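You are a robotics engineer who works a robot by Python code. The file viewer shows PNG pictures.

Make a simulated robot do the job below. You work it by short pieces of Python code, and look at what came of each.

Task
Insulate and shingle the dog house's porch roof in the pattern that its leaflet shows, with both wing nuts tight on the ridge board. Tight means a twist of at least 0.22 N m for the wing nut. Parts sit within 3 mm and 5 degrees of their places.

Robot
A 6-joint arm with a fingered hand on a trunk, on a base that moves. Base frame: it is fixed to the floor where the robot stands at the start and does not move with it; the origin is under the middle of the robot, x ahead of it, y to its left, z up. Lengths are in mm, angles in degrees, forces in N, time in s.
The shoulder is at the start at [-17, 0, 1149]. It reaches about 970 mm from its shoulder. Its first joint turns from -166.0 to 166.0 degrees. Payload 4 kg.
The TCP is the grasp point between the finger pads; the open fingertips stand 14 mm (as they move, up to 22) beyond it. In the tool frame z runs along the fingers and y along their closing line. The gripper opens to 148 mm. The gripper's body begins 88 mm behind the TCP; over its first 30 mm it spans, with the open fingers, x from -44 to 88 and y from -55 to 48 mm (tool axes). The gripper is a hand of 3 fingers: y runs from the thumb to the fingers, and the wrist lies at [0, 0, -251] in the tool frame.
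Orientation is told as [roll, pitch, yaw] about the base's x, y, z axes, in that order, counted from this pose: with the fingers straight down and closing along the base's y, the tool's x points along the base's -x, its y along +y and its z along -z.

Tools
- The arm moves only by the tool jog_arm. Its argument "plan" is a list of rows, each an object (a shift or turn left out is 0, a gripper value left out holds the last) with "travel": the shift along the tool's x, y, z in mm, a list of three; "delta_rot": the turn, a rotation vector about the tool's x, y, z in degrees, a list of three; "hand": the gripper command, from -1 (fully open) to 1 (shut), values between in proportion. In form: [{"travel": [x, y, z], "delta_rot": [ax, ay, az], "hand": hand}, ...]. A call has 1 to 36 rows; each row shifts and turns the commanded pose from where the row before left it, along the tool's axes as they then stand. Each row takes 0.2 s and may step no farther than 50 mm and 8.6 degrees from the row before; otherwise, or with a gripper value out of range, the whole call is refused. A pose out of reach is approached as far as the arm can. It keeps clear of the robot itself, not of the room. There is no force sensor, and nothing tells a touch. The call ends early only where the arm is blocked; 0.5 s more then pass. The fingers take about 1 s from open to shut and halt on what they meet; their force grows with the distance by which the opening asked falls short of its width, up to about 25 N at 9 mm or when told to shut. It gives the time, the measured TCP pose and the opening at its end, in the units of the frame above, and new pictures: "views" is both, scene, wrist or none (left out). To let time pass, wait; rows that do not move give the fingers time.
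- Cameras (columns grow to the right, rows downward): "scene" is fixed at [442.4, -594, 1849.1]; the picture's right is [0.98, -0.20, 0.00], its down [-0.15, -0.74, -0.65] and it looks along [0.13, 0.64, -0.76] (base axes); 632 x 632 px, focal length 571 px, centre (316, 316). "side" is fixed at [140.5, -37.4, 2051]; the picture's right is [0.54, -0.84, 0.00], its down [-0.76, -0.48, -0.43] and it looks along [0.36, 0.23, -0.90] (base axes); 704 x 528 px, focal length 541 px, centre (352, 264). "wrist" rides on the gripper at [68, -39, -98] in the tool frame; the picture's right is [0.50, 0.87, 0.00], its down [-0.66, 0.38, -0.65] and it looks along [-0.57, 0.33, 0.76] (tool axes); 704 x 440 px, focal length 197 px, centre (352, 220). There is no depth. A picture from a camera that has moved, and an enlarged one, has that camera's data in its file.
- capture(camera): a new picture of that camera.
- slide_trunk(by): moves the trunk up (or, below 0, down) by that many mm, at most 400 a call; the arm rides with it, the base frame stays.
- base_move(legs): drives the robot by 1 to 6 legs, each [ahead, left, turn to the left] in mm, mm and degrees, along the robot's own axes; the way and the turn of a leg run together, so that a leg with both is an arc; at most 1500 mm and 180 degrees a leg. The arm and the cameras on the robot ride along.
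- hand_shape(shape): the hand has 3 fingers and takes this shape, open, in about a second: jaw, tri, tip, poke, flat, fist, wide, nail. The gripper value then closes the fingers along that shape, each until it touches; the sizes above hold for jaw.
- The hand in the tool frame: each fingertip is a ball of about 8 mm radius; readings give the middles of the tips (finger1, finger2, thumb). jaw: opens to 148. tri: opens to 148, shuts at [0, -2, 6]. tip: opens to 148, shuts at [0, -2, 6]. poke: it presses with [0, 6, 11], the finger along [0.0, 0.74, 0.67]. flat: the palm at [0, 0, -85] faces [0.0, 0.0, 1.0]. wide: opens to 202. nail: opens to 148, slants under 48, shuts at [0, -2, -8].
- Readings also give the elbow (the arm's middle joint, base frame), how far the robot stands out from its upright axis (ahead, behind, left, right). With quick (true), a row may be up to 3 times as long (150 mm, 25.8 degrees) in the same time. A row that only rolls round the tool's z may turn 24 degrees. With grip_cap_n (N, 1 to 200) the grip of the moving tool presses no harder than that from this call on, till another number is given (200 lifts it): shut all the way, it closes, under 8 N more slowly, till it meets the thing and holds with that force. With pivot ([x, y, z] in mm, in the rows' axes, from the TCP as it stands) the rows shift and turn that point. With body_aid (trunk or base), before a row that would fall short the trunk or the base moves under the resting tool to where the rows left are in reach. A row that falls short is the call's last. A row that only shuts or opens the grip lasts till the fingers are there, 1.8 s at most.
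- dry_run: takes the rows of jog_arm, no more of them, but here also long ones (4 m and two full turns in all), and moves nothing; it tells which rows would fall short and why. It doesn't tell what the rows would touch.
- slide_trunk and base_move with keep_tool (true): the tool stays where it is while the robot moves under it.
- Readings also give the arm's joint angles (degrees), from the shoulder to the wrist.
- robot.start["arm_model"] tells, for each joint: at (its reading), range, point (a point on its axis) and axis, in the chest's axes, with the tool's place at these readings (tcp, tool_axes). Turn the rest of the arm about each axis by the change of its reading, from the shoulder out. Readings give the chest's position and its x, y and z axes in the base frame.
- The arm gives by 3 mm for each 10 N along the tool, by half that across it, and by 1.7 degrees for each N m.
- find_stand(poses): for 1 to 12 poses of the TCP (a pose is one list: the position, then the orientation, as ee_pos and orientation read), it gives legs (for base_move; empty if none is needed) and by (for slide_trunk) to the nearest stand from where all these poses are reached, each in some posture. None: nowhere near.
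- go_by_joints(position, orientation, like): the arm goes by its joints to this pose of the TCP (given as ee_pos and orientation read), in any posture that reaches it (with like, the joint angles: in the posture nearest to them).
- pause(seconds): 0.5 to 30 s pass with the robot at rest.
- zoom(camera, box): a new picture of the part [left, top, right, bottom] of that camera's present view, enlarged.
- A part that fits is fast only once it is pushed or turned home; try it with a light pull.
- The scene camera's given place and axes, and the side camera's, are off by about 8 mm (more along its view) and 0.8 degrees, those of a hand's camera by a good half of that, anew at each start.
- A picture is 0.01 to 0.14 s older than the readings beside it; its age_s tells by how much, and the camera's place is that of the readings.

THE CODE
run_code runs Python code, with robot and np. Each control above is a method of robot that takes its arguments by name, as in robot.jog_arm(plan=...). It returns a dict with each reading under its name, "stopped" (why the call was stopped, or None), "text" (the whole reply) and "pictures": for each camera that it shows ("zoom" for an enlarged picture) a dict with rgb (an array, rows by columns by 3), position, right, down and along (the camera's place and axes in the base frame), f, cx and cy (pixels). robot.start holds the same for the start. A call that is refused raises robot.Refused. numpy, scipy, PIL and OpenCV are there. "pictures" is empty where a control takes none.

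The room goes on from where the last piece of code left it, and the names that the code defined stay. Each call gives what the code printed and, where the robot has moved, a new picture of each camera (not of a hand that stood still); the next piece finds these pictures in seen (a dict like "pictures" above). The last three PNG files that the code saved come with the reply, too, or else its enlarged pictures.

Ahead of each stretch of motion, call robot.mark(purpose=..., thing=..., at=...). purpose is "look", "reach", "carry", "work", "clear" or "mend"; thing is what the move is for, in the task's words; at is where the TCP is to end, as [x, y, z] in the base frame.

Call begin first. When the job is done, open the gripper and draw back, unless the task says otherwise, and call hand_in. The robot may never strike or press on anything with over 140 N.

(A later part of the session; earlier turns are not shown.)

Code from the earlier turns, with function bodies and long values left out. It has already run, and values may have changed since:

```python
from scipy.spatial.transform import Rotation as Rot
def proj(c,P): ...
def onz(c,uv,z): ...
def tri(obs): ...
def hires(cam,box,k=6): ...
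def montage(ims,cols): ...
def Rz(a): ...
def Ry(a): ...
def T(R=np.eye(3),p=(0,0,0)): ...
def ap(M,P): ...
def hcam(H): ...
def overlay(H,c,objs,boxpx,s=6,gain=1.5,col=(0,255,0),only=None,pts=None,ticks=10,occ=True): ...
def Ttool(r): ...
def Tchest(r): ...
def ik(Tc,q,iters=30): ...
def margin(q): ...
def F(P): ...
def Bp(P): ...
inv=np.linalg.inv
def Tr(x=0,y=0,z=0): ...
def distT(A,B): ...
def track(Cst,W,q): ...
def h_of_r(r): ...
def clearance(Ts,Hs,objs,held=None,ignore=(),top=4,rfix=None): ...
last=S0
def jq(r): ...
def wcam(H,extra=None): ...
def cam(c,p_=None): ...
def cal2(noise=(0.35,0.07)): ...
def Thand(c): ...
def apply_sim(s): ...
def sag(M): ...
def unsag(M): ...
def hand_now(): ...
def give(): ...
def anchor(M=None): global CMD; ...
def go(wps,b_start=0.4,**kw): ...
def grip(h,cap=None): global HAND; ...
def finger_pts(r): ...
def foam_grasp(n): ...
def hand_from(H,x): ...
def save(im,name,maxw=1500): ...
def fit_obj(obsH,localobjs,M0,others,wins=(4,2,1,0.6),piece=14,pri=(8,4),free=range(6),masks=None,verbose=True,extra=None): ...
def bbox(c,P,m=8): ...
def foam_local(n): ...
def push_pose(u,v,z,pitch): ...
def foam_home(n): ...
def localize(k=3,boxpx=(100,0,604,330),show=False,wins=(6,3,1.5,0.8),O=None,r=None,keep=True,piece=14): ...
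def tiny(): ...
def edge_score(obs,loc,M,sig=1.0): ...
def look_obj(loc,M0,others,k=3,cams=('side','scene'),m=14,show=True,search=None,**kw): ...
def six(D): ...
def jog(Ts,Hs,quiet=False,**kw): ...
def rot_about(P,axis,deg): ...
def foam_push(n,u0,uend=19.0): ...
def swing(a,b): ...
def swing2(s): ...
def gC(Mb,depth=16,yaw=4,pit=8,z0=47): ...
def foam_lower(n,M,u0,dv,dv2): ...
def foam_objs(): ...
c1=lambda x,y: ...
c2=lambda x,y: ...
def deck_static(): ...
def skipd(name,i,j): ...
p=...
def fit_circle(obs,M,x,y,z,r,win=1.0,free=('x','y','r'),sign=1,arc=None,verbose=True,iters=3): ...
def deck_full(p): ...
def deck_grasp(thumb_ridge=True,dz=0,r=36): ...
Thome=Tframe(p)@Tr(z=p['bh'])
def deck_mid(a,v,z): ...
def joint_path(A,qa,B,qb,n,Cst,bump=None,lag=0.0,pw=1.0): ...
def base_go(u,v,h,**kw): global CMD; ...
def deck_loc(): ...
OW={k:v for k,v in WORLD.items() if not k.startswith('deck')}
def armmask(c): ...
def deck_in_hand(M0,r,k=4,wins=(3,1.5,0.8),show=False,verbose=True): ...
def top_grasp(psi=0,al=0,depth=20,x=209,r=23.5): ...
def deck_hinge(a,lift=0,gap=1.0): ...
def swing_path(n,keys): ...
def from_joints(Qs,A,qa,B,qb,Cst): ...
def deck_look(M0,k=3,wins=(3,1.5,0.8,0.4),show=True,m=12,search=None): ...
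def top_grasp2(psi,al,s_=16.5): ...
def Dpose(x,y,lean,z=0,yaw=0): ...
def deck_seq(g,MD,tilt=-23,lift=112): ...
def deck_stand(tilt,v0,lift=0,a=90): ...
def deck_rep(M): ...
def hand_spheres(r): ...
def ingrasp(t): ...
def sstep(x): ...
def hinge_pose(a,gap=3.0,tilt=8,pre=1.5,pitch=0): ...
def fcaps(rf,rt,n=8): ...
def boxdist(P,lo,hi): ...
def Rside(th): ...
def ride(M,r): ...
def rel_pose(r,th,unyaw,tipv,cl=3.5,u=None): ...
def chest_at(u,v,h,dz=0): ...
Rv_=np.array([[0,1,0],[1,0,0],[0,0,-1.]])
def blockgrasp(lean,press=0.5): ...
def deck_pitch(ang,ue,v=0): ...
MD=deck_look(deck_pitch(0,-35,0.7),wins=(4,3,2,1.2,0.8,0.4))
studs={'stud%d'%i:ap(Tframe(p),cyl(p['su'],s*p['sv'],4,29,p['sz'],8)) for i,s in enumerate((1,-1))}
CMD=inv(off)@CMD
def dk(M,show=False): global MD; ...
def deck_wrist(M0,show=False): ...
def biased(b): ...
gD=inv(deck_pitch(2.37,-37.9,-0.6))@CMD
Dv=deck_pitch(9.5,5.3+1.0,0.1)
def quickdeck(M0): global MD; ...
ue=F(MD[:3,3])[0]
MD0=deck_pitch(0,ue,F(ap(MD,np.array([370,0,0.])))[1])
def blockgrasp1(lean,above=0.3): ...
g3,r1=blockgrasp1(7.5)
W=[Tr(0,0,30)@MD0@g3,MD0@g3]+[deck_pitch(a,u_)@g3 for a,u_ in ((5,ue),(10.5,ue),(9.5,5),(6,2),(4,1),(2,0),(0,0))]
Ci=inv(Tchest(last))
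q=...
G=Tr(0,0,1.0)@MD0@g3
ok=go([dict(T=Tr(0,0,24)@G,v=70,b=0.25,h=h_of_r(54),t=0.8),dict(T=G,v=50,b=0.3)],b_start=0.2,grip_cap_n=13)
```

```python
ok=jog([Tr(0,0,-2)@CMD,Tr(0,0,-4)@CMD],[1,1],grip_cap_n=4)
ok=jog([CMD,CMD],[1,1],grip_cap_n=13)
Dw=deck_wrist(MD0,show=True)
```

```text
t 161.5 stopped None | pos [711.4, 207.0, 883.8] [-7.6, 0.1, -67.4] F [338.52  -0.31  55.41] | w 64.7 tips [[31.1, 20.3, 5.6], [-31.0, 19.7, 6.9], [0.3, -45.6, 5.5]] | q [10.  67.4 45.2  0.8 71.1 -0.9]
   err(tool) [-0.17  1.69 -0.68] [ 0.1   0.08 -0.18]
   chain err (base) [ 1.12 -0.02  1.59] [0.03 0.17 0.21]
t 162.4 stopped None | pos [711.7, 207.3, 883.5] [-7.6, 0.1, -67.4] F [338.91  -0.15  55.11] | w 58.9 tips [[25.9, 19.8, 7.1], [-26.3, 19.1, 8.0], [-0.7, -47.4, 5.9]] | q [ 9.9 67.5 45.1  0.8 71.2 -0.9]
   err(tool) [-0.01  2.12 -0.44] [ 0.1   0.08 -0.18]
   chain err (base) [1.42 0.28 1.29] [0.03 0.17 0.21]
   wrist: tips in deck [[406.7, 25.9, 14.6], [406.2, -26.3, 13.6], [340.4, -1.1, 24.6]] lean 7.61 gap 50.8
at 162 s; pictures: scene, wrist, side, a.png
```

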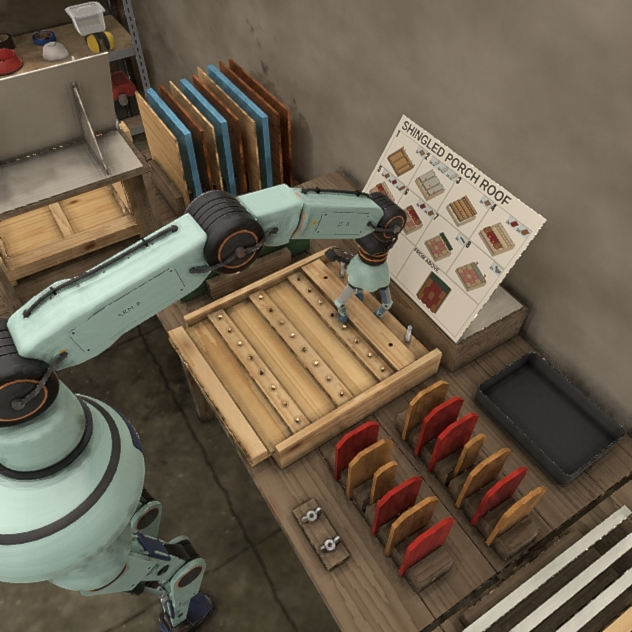

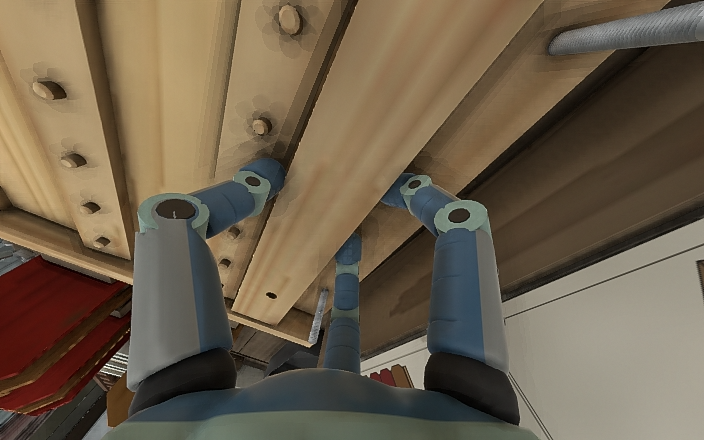

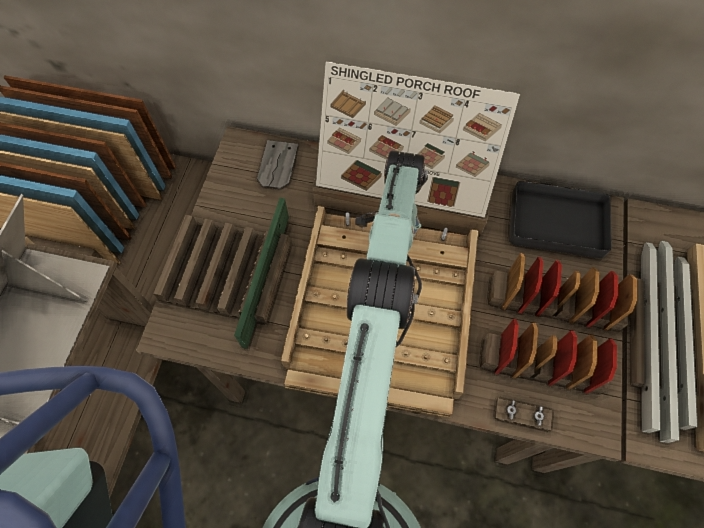

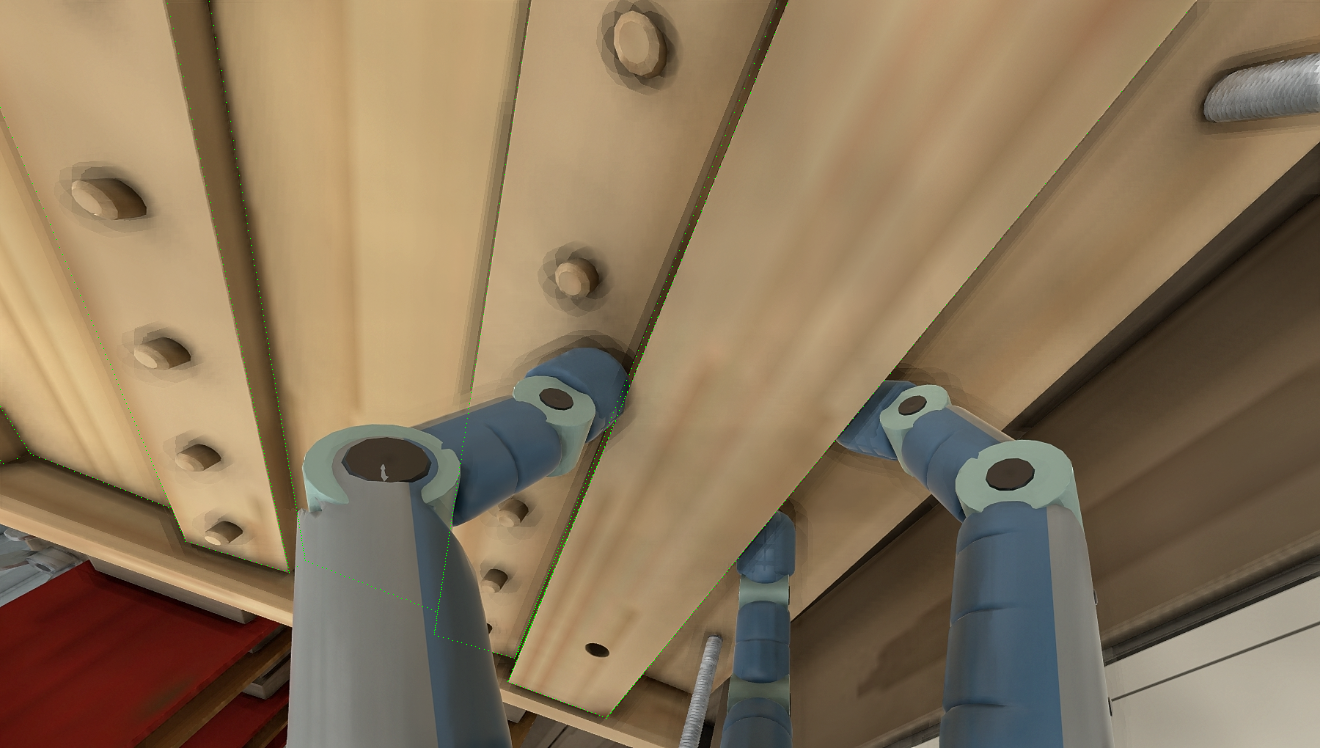

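```python
dk(MD0);ue=F(MD[:3,3])[0];vd=F(ap(MD,np.array([370,0,0.])))[1]
gD=inv(deck_pitch(0,ue,vd))@Tr(0,0,2)@CMD;tt=np.array([340,0,24.6])
robot.mark(purpose='carry',thing='deck',at=[round(float(x)) for x in (Thome@gD)[:3,3]])
ok=go([dict(T=deck_pitch(3,ue,vd)@biased(0.5),v=35,b=0.3)],b_start=0.3)
Dw=deck_wrist(deck_pitch(2.7,ue,vd),show=True);dk(deck_pitch(2.7,ue,vd),show=False)
```

```text
fit [-0.41  0.38 -0.16 -0.02  0.01 -0.08] sd [0.08 0.13 0.31 0.05 0.05 0.02] med 0.106 [205, 379]
   tips in deck [[407.5, 26.2, 15.1], [406.9, -26.0, 14.2], [341.2, -0.7, 25.1]]
   corners (F): eave-R,ridge-R,eave-L,ridge-L [[-49.9, -180.6, 29.4], [349.8, -181.1, 29.4], [-49.4, 181.1, 29.3], [350.3, 180.5, 29.2]]
   a -0.02  pitch -0.01  yaw -0.08
t 163.9 stopped None | pos [710.5, 206.1, 901.5] [-3.9, 0.2, -67.4] F [337.34  -0.8   73.11] | w 49.0 tips [[12.1, 10.0, 8.6], [-18.3, 10.7, 5.9], [0.1, -50.4, 6.3]] | q [ 9.9 61.6 54.2  0.8 64.3 -0.9]
   err(tool) [-0.66  2.57  1.67] [-0.1   0.19 -0.18]
   chain err (base) [ 1.95 -0.2  -0.71] [0.2  0.02 0.21]
   wrist: tips in deck [[401.3, 10.0, 23.5], [402.6, -20.4, 26.1], [341.6, -2.5, 32.1]] lean 6.00 gap 44.8
   fit [-7.08  0.29 -6.6   0.6  -2.8  -0.21] sd [0.16 0.26 0.83 0.14 0.16 0.04] med 0.180 [145, 294]
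   tips in deck [[403.7, 12.1, 6.3], [405.0, -18.3, 9.1], [344.5, -0.2, 18.3]]
   corners (F): eave-R,ridge-R,eave-L,ridge-L [[-56.8, -180.8, 18.3], [341.0, -182.3, 56.6], [-55.8, 180.8, 22.2], [342.0, 179.3, 60.5]]
   a 0.62  pitch 5.50  yaw -0.22
at 166 s; pictures: scene, wrist, side, a.png
```

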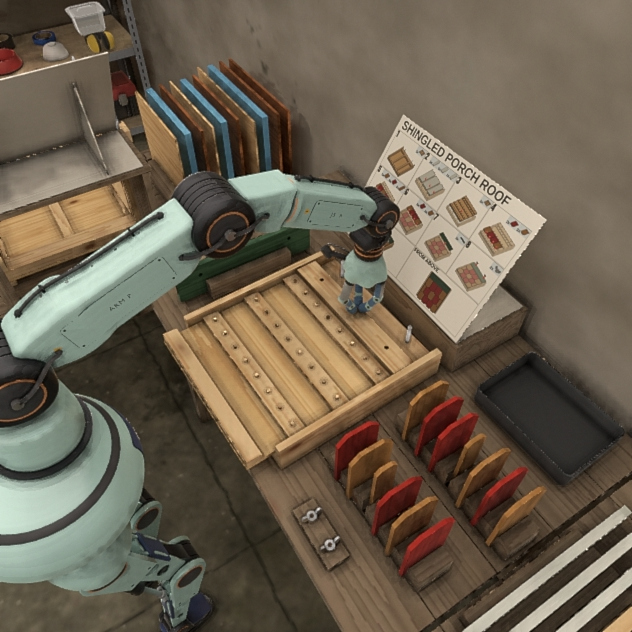

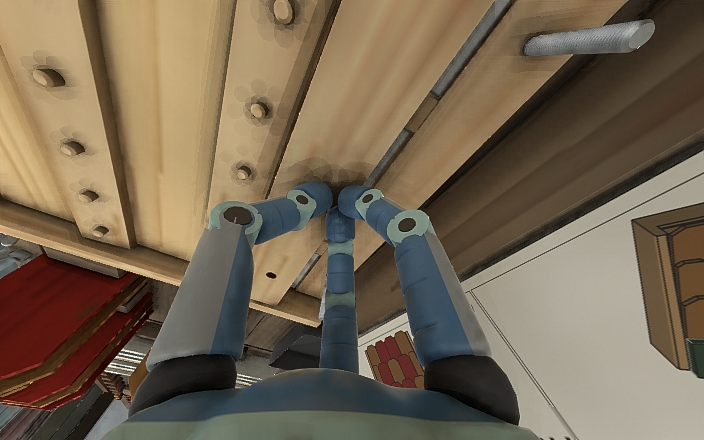

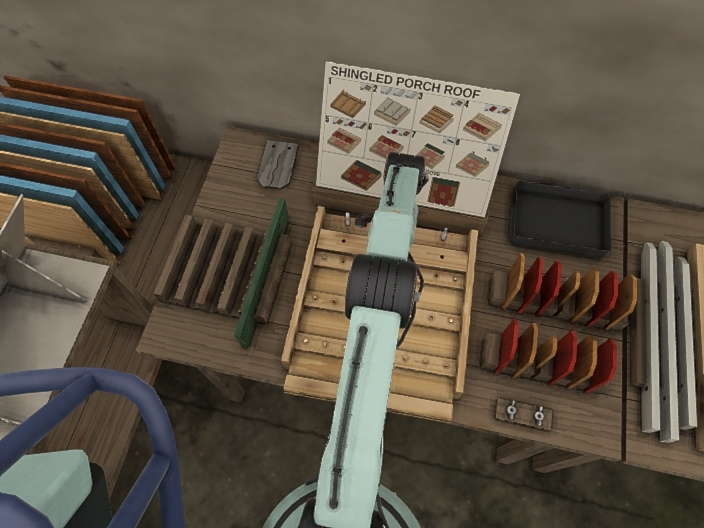

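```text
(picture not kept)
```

```python
r=robot.capture(camera='wrist')
dk(deck_pitch(0,-63,0),show=True)
ue=F(MD[:3,3])[0];vd=F(ap(MD,np.array([370,0,0.])))[1];MD0=deck_pitch(0,ue,vd)
print([j['range'] for j in robot.start['arm_model']['joints']] if 'joints' in robot.start['arm_model'] else robot.start['arm_model'])
Rf_=np.array([[0,-1,0],[-1,0,0],[0,0,-1.]])
def fargrasp(lean,rt=65.5,zt_=15.0,yaw=0):
    th=np.array([p['dL']+8,0,zt_]);R=Rz(yaw)@Ry(lean)@Rf_
    return T(R,th-R@np.array([0,-rt,6]))
for l in (8,16.5):
    g=fargrasp(l);print(l,g[:3,3],ap(g,np.array([0,4,6])))
g4=fargrasp(8.0)
W=[Tr(0,0,40)@MD0@fargrasp(16.5),MD0@fargrasp(16.5),MD0@g4]+[deck_pitch(a,u_)@g4 for a,u_ in ((5,ue),(10.5,ue),(9.5,5),(6,2),(3,1),(0,0))]
for v in (-110,-140,-170):
    Cst=chest_at(-318,v,9.7);q=np.array([0,60,50,0,70,-168.]);Q=track(Cst,W,q);print(v,None if Q is None else Q[[0,2,4,5,-1]].round(0).tolist())
cs,cd_=cam('scene'),cam('side')
print('block corner',F(tri([(cs,(452,372)),(cd_,(484,236))])[0]),'table-level',F(onz(cs,(452,372),p['zt']-8.4)))
```

```text
fit [ 1.66  0.06 -0.43  0.01 -0.02 -0.13] sd [0.06 0.1  0.23 0.03 0.03 0.01] med 0.061 [199, 402]
   tips in deck [[406.3, 11.3, 36.0], [407.3, -19.1, 38.7], [346.2, -1.0, 42.3]]
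   corners (F): eave-R,ridge-R,eave-L,ridge-L [[-61.7, -180.8, 29.0], [337.9, -181.6, 29.2], [-60.9, 180.9, 29.1], [338.7, 180.0, 29.3]]
   a 0.01  pitch 0.02  yaw -0.13
{'at': [49.26, 2.21, 0.0, 99.57, 4.75, 74.31, -140.4], 'range': [[-164.0, 164.0], [-84.0, 118.0], [0.0, 0.0], [2.0, 147.0], [-164.0, 164.0], [-115.0, 115.0], [-172.0, 172.0]], 'point': [[30.0, 0.0, -167.5], [30.0, 0.0, 0.0], [32.8, -3.3, 112.2], [64.2, -39.7, 372.7], [140.0, -127.6, 387.3], [290.1, -301.9, 339.3], [297.5, -301.9, 269.7]], 'axis': [[0.0, 0.0, -1.0], [0.7576, 0.6527, 0.0], [0.0, 0.0, 0.0], [0.7576, 0.6527, 0.0], [0.6389, -0.7417, -0.2042], [0.7661, 0.6376, 0.0811], [0.1053, -0.0001, -0.9944]], 'slides': [False, False, False, False, False, False, False], 'tcp': [316.5, -301.9, 90.0], 'tool_axes': [[-0.9944, -0.0003, -0.1053], [-0.0003, 1.0, -0.0001], [0.1053, -0.0001, -0.9944]]}
8 [343.62   0.    30.06] [338.83   0.    24.67]
16.5 [346.55   0.    39.36] [341.01   0.    34.74]
-110 [[1.0, 62.0, 48.0, 3.0, 82.0, -172.0], [-0.0, 58.0, 64.0, 2.0, 61.0, -171.0], [-1.0, 45.0, 82.0, -1.0, 47.0, -169.0], [0.0, 56.0, 59.0, -0.0, 60.0, -170.0], [1.0, 72.0, 34.0, 1.0, 77.0, -171.0]]
-140 [[-2.0, 63.0, 46.0, 3.0, 83.0, -169.0], [-3.0, 59.0, 62.0, 2.0, 63.0, -169.0], [-4.0, 46.0, 80.0, -1.0, 48.0, -166.0], [-2.0, 57.0, 57.0, -1.0, 61.0, -168.0], [-2.0, 75.0, 29.0, 1.0, 80.0, -169.0]]
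-170 [[-4.0, 65.0, 42.0, 4.0, 85.0, -167.0], [-5.0, 60.0, 60.0, 2.0, 64.0, -166.0], [-7.0, 47.0, 78.0, -2.0, 49.0, -163.0], [-5.0, 58.0, 54.0, -1.0, 63.0, -165.0], [-4.0, 79.0, 20.0, 2.0, 85.0, -167.0]]
block corner [ 418.2  -224.28    6.72] table-level [ 427.19 -218.14   -8.4 ]
at 166 s; pictures: a.png
```

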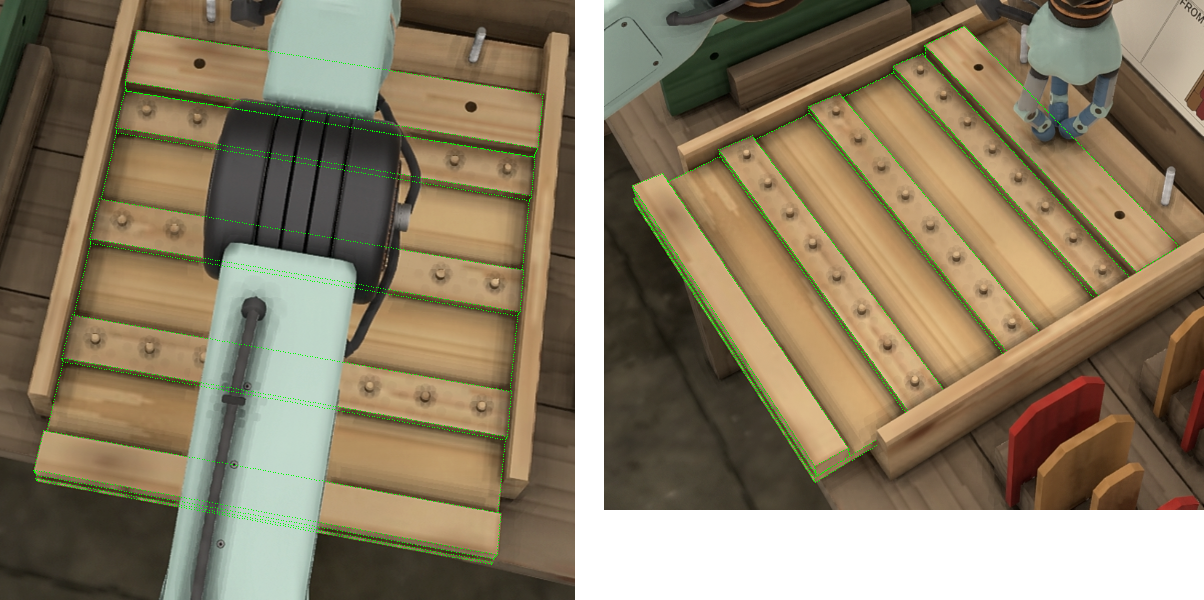

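```python
GA=MD0@fargrasp(15.5);pre=Tr(0,0,52)@GA
x,y,a=last['robot x, y, heading'];dB=Bp([-318,-138,0])-np.array([x,y,Bp([0,0,0])[2]]);pre0=Tr(*(-dB))@pre
Ci=inv(Tchest(last));qa=jq(last);qb,okk=ik(Ci@pre0,[0,60,50,0,70,-168.]);print(okk,qb)
def roll_path(A,B,roll,n,z_first=0):
    """A to B with a given roll about the tool's z; the rest of the turn is spread evenly"""
    Rr=B[:3,:3]@Rz(-roll);rv=Rot.from_matrix(Rr@A[:3,:3].T).as_rotvec();out=[]
    for i in range(1,n+1):
        s=sstep(i/n);x=A[:3,3]*(1-s)+B[:3,3]*s;sz=sstep(min(1,i/n*2.5));x[2]=A[2,3]*(1-sz)+B[2,3]*sz
        out.append(T(Rot.from_rotvec(rv*s).as_matrix()@A[:3,:3]@Rz(roll*s),x))
    return out
Ts=roll_path(CMD,pre0,-180,12);Hs=[1,1]+list(np.linspace(1,h_of_r(72),7)[1:])+[h_of_r(72)]*4
Q=track(Tchest(last),Ts,qa);print(min(margin(q) for q in Q),Q[-1],[np.round(distT(a,b),0).tolist() for a,b in zip([CMD]+Ts[:-1],Ts)])
OD={**OW,**studs,**{k:ap(MD0,V) for k,V in deck_loc().items()}}
print(clearance(Ts[1:],Hs[1:],OD,top=3),clearance([Tr(*(dB*s))@pre0 for s in np.linspace(0,1,12)],[Hs[-1]]*12,OD,top=2))
robot.mark(purpose='mend',thing='deck',at=[round(float(x)) for x in (MD0@g4)[:3,3]])
ok=jog(Ts,Hs,quick=True)
if ok:
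    base_go(-318,-138,a-p['fa'])
    Ht=localize(O=OD,r=72,show=True,keep=False,boxpx=(60,0,644,330))
    for n,M in (('CMD',CMD),('read',Ttool(last)),('cam',hand_now()),('true',Ht)): print(n,F(M[:3,3]).round(1),np.degrees(Rot.from_matrix(M[:3,:3]@pre[:3,:3].T).as_rotvec()).round(2))
```

```text
True [  -2.1    61.54   47.53    2.99   82.21 -169.12]
2.8760632606747834 [  -2.1    61.54   47.53    2.99   82.21 -169.12] [[6.0, 4.0], [15.0, 10.0], [19.0, 15.0], [19.0, 19.0], [18.0, 21.0], [19.0, 22.0], [19.0, 22.0], [18.0, 21.0], [16.0, 19.0], [12.0, 15.0], [8.0, 10.0], [3.0, 4.0]]
[(('hand', 'stud0'), (6.9, 8, 12)), (('hand', 'deckR'), (17.3, 0, 6)), (('hand', 'deckB2'), (32.9, 0, 12))] [(('hand', 'stud0'), (8.8, 2, 12)), (('hand', 'deckR'), (28.5, 0, 12))]
t 168.8 stopped None | pos [611.5, 321.6, 949.1] [15.3, -0.3, 112.5] F [289.91 143.74 120.71] | w 127.9 tips [[62.4, 35.8, 6.0], [-62.3, 36.0, 5.8], [0.8, -72.3, 6.5]] | q [  -2.    61.7   47.     3.1   82.4 -169.3]
   err(tool) [-0.01 -2.23  1.43] [ 0.2  -0.27 -0.15]
   chain err (base) [ 1.    0.11 -0.81] [ 0.33 -0.03  0.11]
t 170.5 stopped None | pos [661.3, 188.0, 948.7] [15.3, -0.4, 112.4] F [284.96   1.24 120.31] | w 127.9 tips [[62.4, 35.8, 6.0], [-62.3, 36.0, 5.8], [0.8, -72.3, 6.5]] | q [  -1.9   61.7   46.9    3.1   82.4 -169.2]
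   base at [-320.1  -136.28] 9.4685249306016 trunk [-316.0, 0.0]
   view [-1.12 -1.53  0.65 -0.02  0.13  0.06] sd [0.11 0.14 0.07 0.02 0.02 0.01] med 0.080 329
CMD [282.8   1.2 119.4] [ 0.09  0.04 -0.1 ]
read [285.    1.2 120.3] [ 0.45 -0.03 -0.03]
cam [282.9  -0.1 120.8] [ 0.49 -0.09  0.03]
true [283.6  -0.2 119.1] [0.41 0.01 0.09]
at 171 s; pictures: scene, wrist, side, a.png
```

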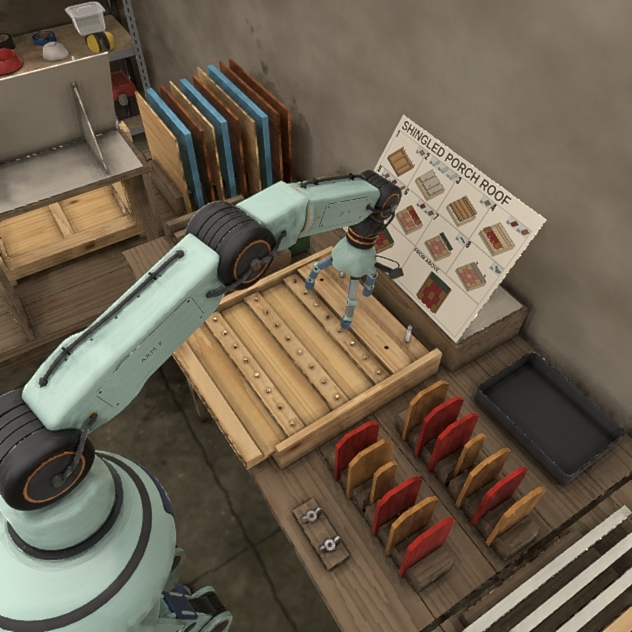

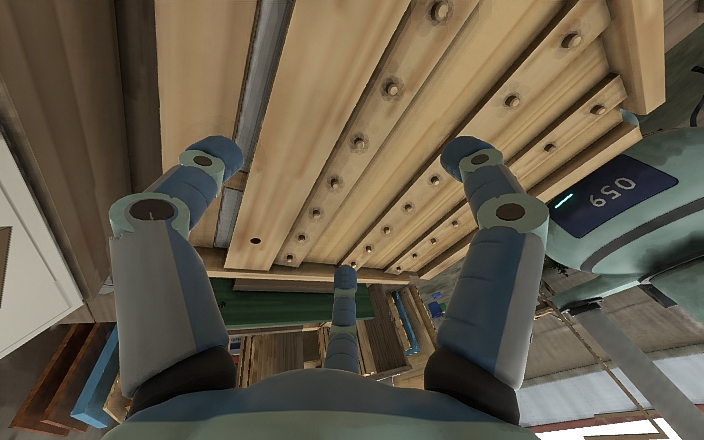

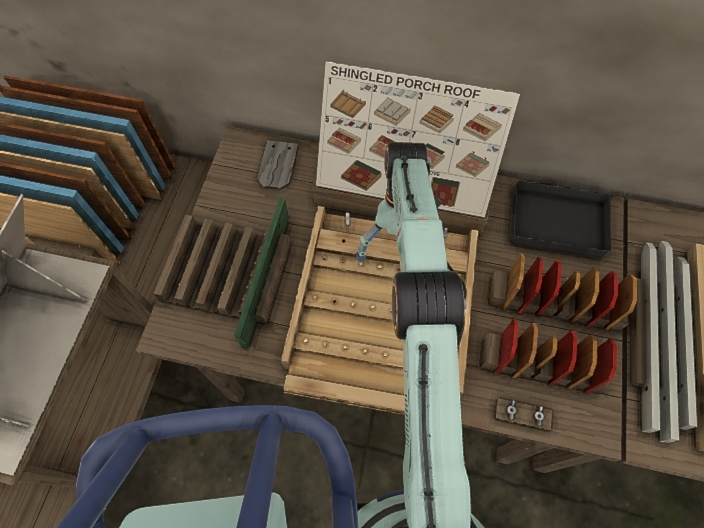

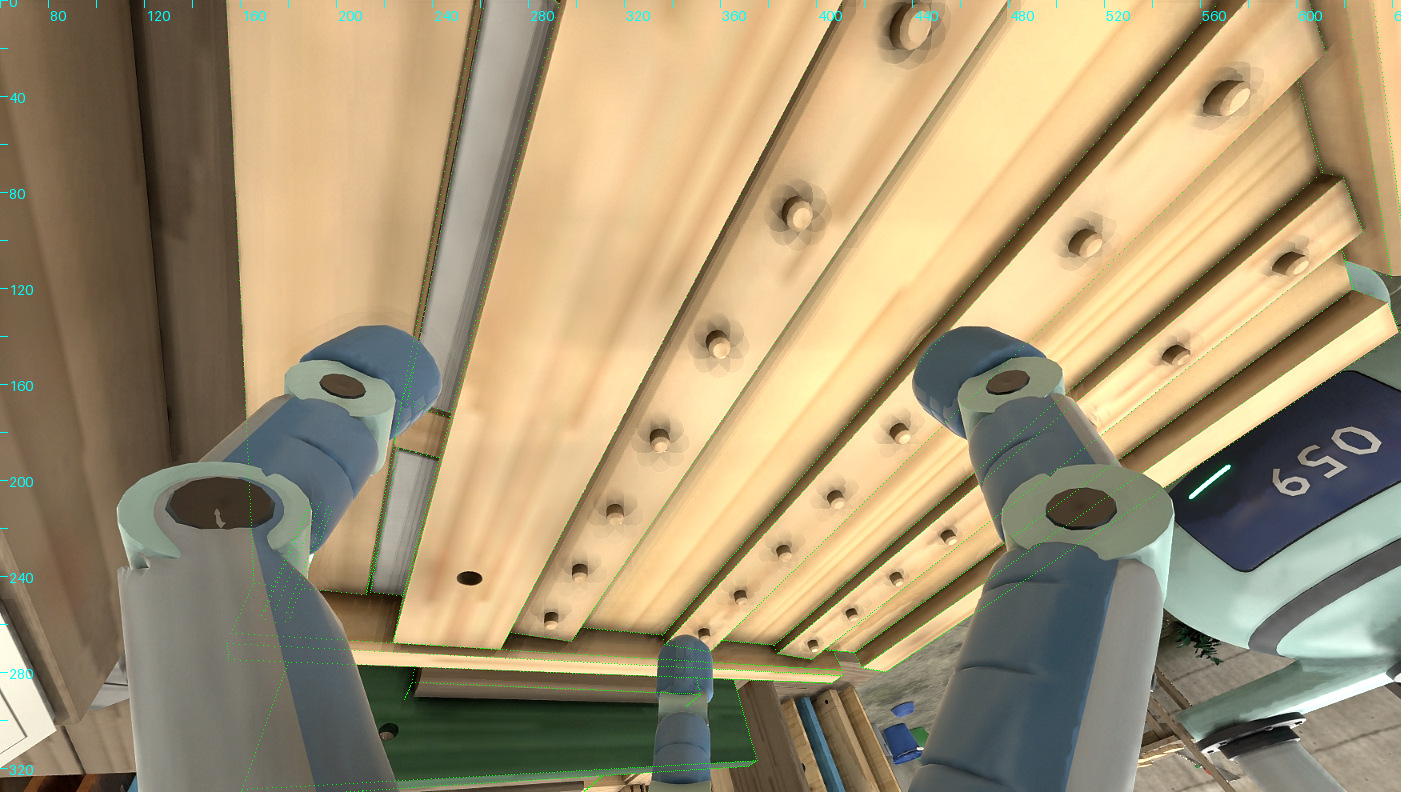

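```python
CMD=Ht.copy()
ok=go([dict(T=GA,v=80,b=0.3)],b_start=0.3)
if ok:
    grip(1,3)
    Dw=deck_wrist(MD0,show=True)
```

```text
t 172.2 stopped None | pos [662.4, 188.4, 898.7] [15.6, 0.2, 112.4] F [286.13   1.19  70.31] | w 127.9 tips [[62.4, 35.8, 6.0], [-62.3, 36.0, 5.8], [0.8, -72.3, 6.5]] | q [  -2.    66.6   45.6    2.8   79.2 -169.2]
   err(tool) [-1.96 -1.01  0.1 ] [-0.1   0.18  0.08]
   chain err (base) [-0.24  0.39  1.27] [-0.26  0.06  0.09]
t 177.5 stopped None | pos [664.2, 187.8, 898.3] [15.5, 0.2, 112.4] F [287.56  -0.05  69.91] | w 46.1 tips [[6.0, 1.8, 6.8], [-5.7, 1.9, 6.1], [-0.2, -60.5, 4.6]] | q [  -2.    66.7   45.3    2.8   79.4 -169.2]
   wrist: tips in deck [[344.0, -5.9, 33.3], [344.0, 5.8, 34.0], [404.6, 0.4, 18.8]] lean 15.51 gap 46.4
at 178 s; pictures: scene, wrist, side, a.png
```

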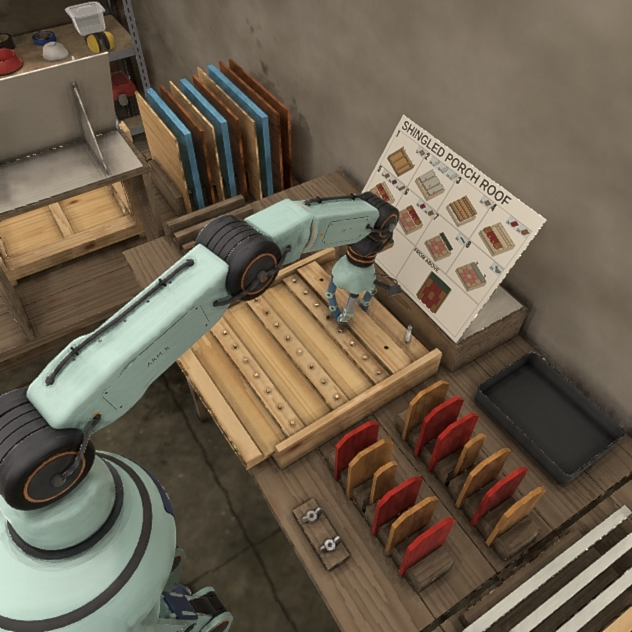

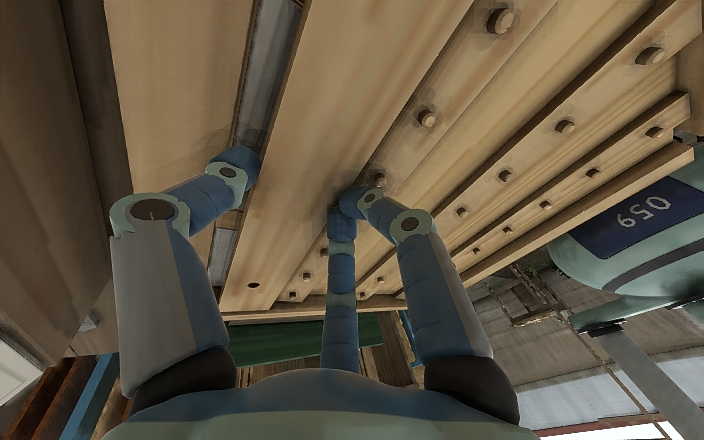

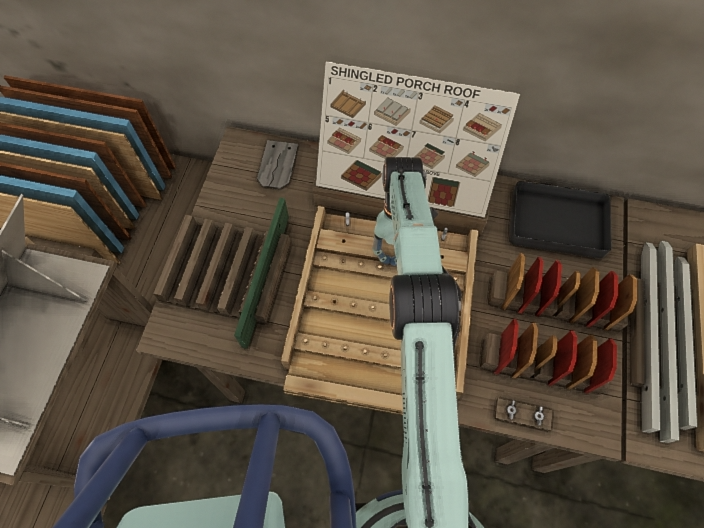

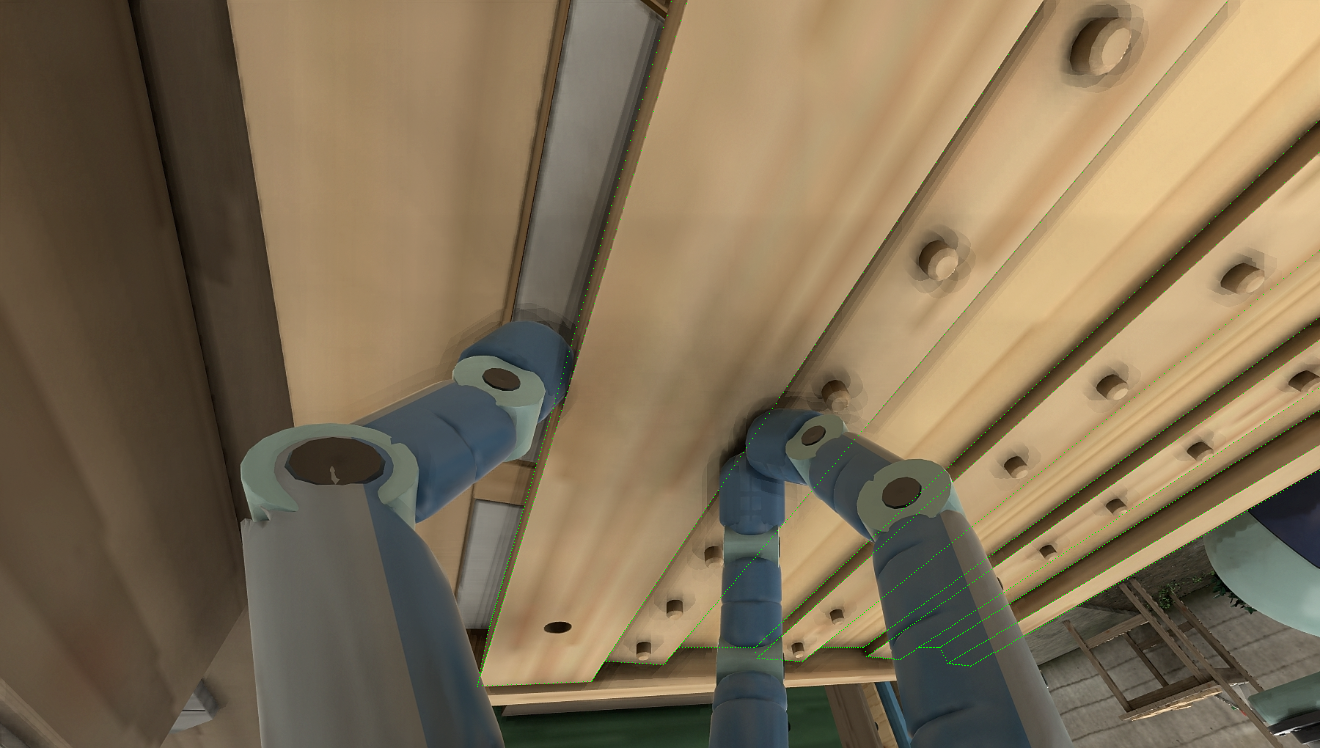

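```python
dk(MD0)
c=cam('scene');q=proj(c,ap(MD,np.array([[365,0,30.]])))[0];b2=[int(q[0]-35),int(q[1]-40),int(q[0]+35),int(q[1]+25)]
Hw=hires('wrist',[180,120,420,260],k=5);Mh=Thand(hcam(Hw))
save(montage([overlay(Hw,wcam(Hw),{},[180,120,420,260],s=4.5,gain=1.8,ticks=0,pts=ap(Mh,np.array(last['fingertips']))),overlay(hires('scene',b2,k=6),c,{k:ap(MD,V) for k,V in deck_loc().items()},b2,s=9.5,gain=1.3,ticks=0,pts=ap(Mh,np.array(last['fingertips'])))],2),'a.png')
```

```text
fit [ 0.1   1.26 -2.46 -0.22 -0.22 -0.2 ] sd [0.11 0.14 0.47 0.06 0.05 0.02] med 0.040 [217, 270]
   tips in deck [[345.0, -5.3, 35.6], [345.0, 6.4, 36.3], [405.5, 1.1, 20.8]]
   corners (F): eave-R,ridge-R,eave-L,ridge-L [[-61.9, -180.3, 27.7], [337.8, -181.7, 29.2], [-60.6, 181.3, 26.4], [339.0, 179.9, 27.9]]
   a -0.22  pitch 0.22  yaw -0.20
at 178 s; pictures: a.png
```

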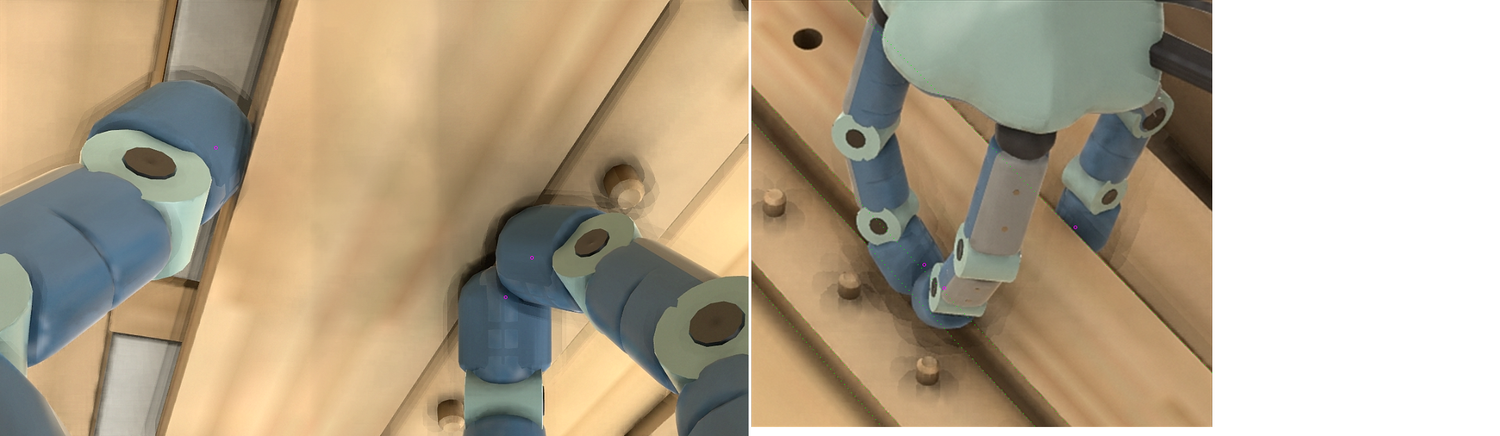

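```python
tt=np.array([405,0,18.8]);gA=inv(MD0)@CMD
def rock(b,dx,dz): return MD0@Tr(dx,0,dz)@Tr(*tt)@T(Ry(-b))@Tr(*(-tt))@gA
ok=jog([rock(0.5,-3,0.3),rock(2,-5,0),rock(4.5,-4.6,-1.5),rock(6,-4,-3),rock(6.3,-3.8,-3.8)],[1]*5,grip_cap_n=1.5)
Dw=deck_wrist(MD0,show=True)
```

```text
t 178.9 stopped None | pos [658.2, 186.4, 890.6] [8.8, 0.3, 112.4] F [281.48   0.95  62.21] | w 46.4 tips [[5.4, 2.7, 5.5], [-6.2, 3.4, 6.7], [-0.2, -63.8, 4.7]] | q [  -2.6   59.8   60.2    1.6   64.7 -168.5]
   err(tool) [-1.71 -1.71 -2.14] [0.4  0.29 0.08]
   chain err (base) [0.85 0.56 3.48] [-0.16 -0.44  0.09]
   wrist: tips in deck [[340.3, -5.0, 26.5], [339.5, 6.6, 25.4], [406.2, 0.6, 17.0]] lean 8.86 gap 50.8
at 179 s; pictures: scene, wrist, side, a.png
```

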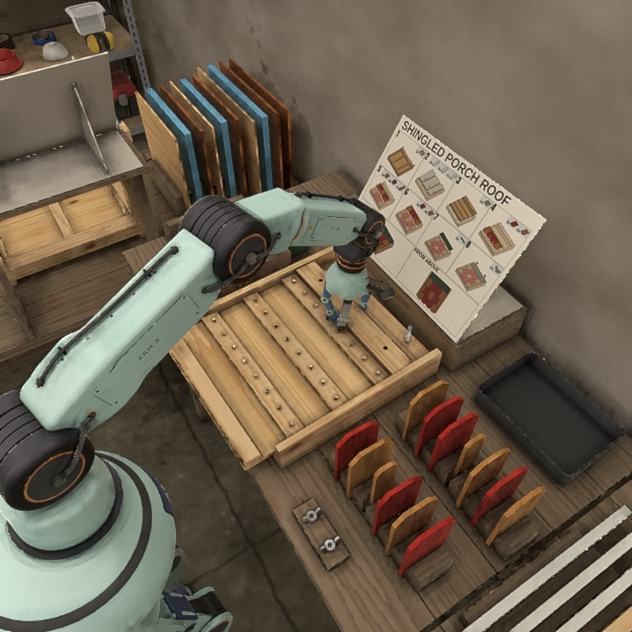

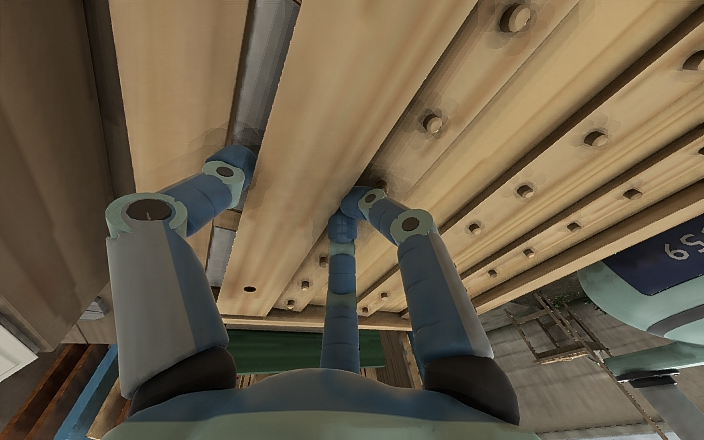

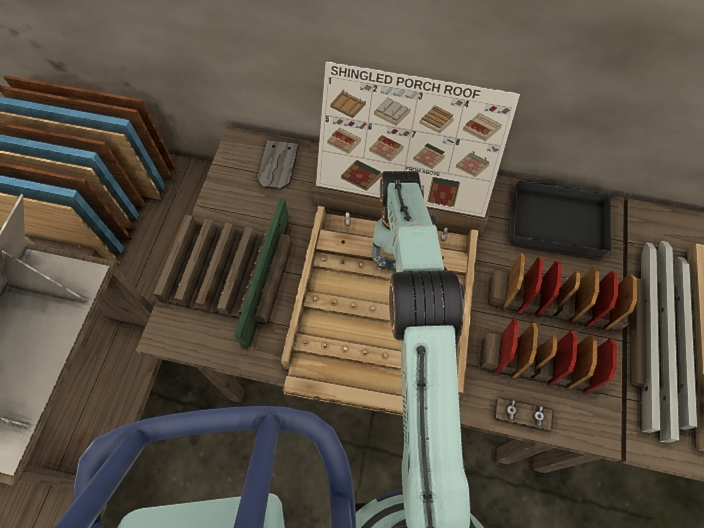

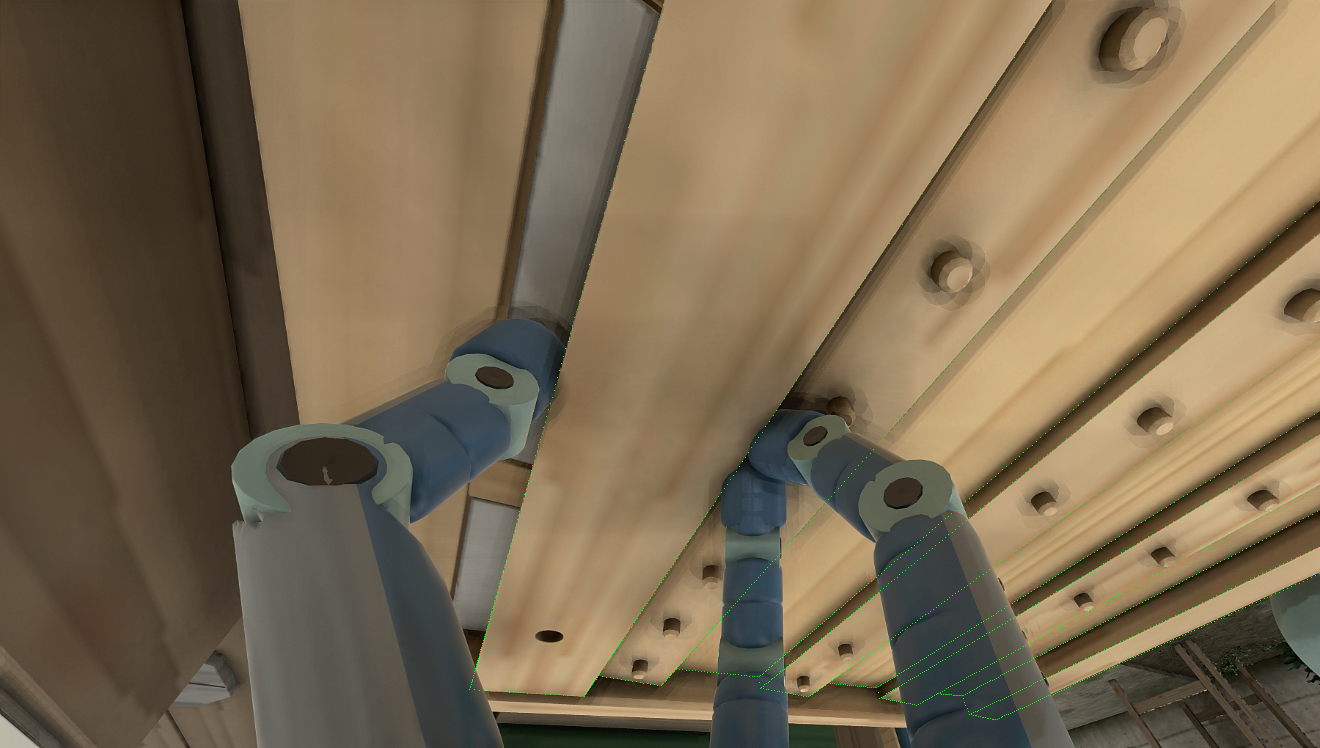

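```python
ok=jog([Tr(0,0,-1.0)@CMD]*3,[1]*3,grip_cap_n=200)
Dw=deck_wrist(MD0,show=True);dk(MD0)
```

```text
t 179.5 stopped None | pos [659.5, 187.0, 890.8] [8.7, 0.3, 112.4] F [282.91   1.01  62.41] | w 45.5 tips [[4.8, 2.3, 6.5], [-4.3, 1.8, 5.4], [0.5, -60.7, 5.3]] | q [  -2.6   59.8   60.4    1.5   64.3 -168.5]
   err(tool) [-1.77 -2.94 -3.55] [0.5  0.29 0.08]
   chain err (base) [2.15 1.16 4.68] [-0.12 -0.53  0.09]
   wrist: tips in deck [[341.3, -4.0, 24.6], [342.0, 5.1, 25.6], [403.8, 0.4, 16.3]] lean 8.60 gap 46.8
   fit [-2.05  1.29 -2.62 -0.22 -0.25 -0.15] sd [0.1  0.14 0.45 0.05 0.05 0.02] med 0.043 [207, 311]
   tips in deck [[340.6, -4.8, 26.3], [341.2, 4.3, 27.3], [403.0, -0.3, 17.7]]
   corners (F): eave-R,ridge-R,eave-L,ridge-L [[-63.9, -180.3, 27.6], [335.8, -181.3, 29.3], [-62.9, 181.3, 26.2], [336.7, 180.3, 27.9]]
   a -0.22  pitch 0.25  yaw -0.15
at 180 s; pictures: scene, wrist, side, a.png
```

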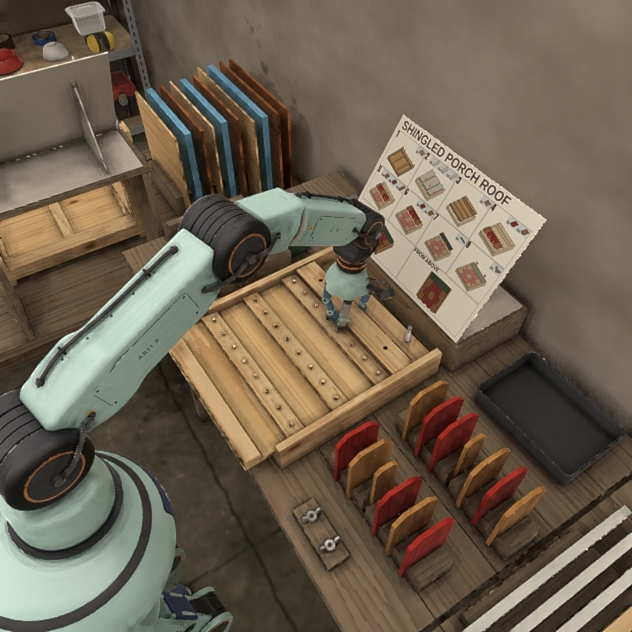

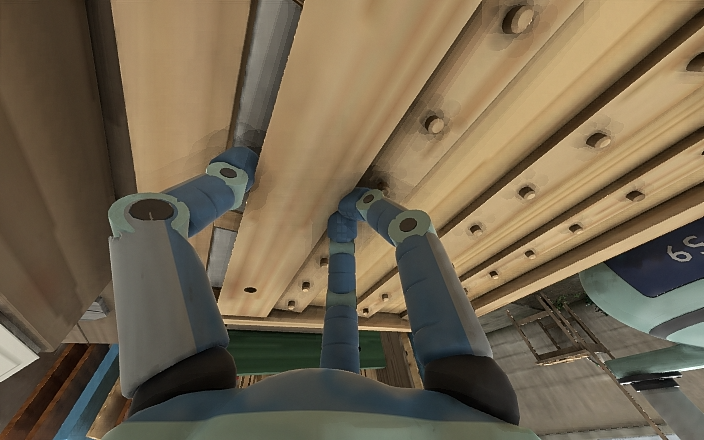

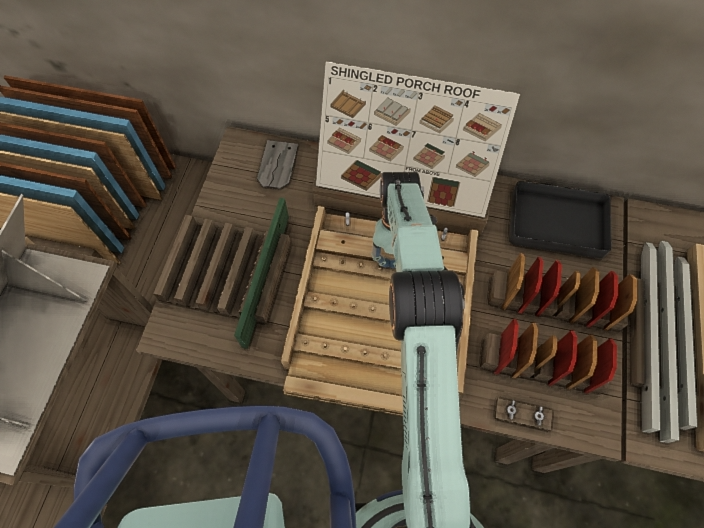

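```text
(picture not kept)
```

```python
ue=-63.5;vd=-0.5
gD=inv(deck_pitch(0,ue,vd))@Tr(0,0,3.5)@CMD;tt=np.array([341,0,25.])
robot.mark(purpose='carry',thing='deck',at=[round(float(x)) for x in (Thome@gD)[:3,3]])
ok=go([dict(T=deck_pitch(3.4,ue,vd)@biased(0.3),v=35,b=0.3)],b_start=0.3)
Dw=deck_wrist(deck_pitch(3.2,ue,vd),show=True);dk(deck_pitch(3.2,ue,vd),show=False)
```

```text
t 181.0 stopped None | pos [654.0, 184.2, 903.9] [5.7, 0.0, 112.3] F [276.76   0.52  75.51] | w 45.0 tips [[5.7, 2.8, 5.9], [-5.6, 3.1, 6.1], [0.0, -59.7, 6.3]] | q [  -2.9   55.3   67.     1.1   59.3 -168. ]
   err(tool) [-1.28 -0.11  3.91] [-0.2  -0.01  0.13]
   chain err (base) [-1.1  -0.71 -2.26] [-0.11  0.23 -0.01]
   wrist: tips in deck [[342.3, -5.2, 25.8], [341.9, 6.1, 25.7], [404.0, 0.5, 16.2]] lean 8.45 gap 46.7
   fit [-4.41  0.31 -0.28 -0.02  0.21 -0.01] sd [0.06 0.11 0.34 0.04 0.04 0.01] med 0.058 [199, 349]
   tips in deck [[343.2, -5.0, 26.7], [342.9, 6.3, 26.6], [404.9, 0.7, 16.9]]
   corners (F): eave-R,ridge-R,eave-L,ridge-L [[-67.8, -181.0, 25.5], [331.3, -181.1, 46.3], [-67.7, 180.6, 25.4], [331.4, 180.5, 46.2]]
   a -0.02  pitch 2.99  yaw -0.01
at 181 s; pictures: scene, wrist, side, a.png
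```

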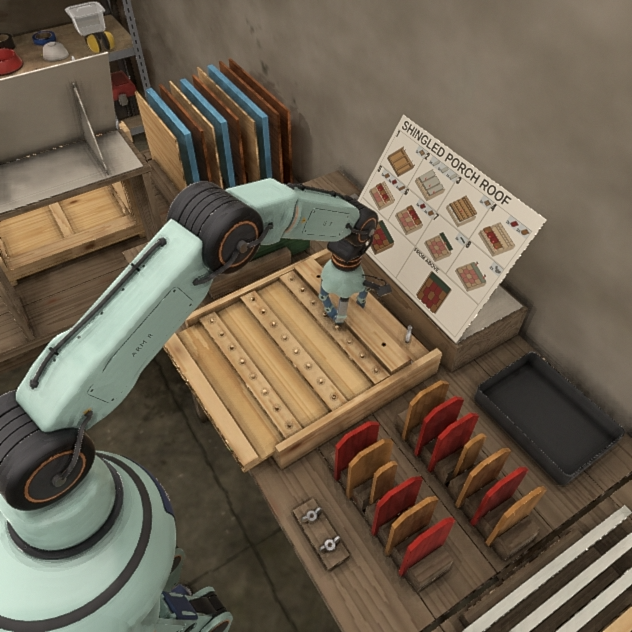

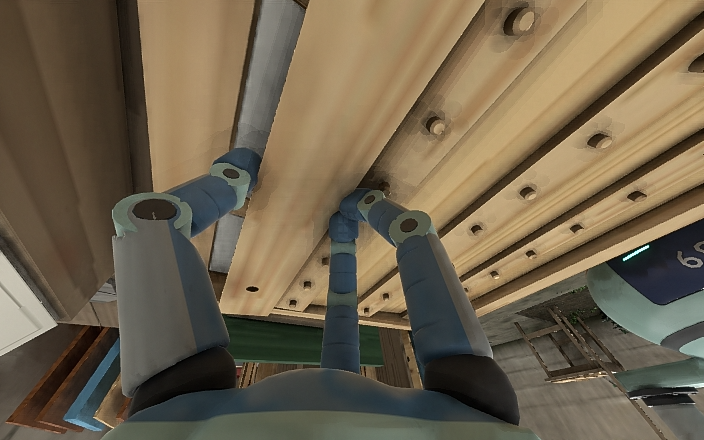

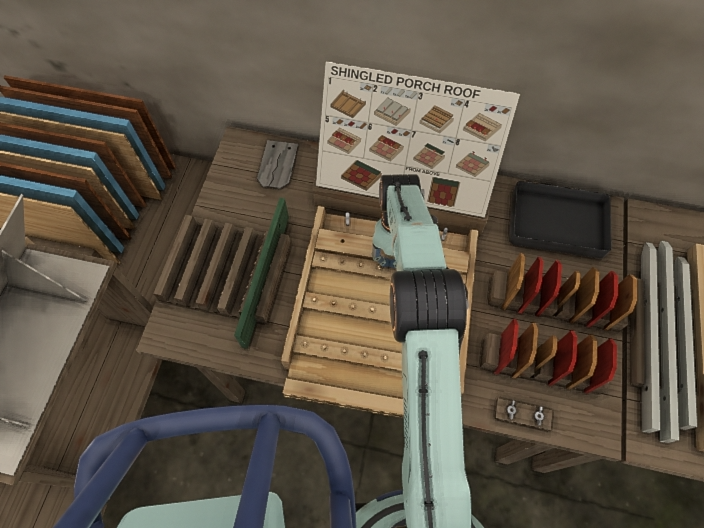

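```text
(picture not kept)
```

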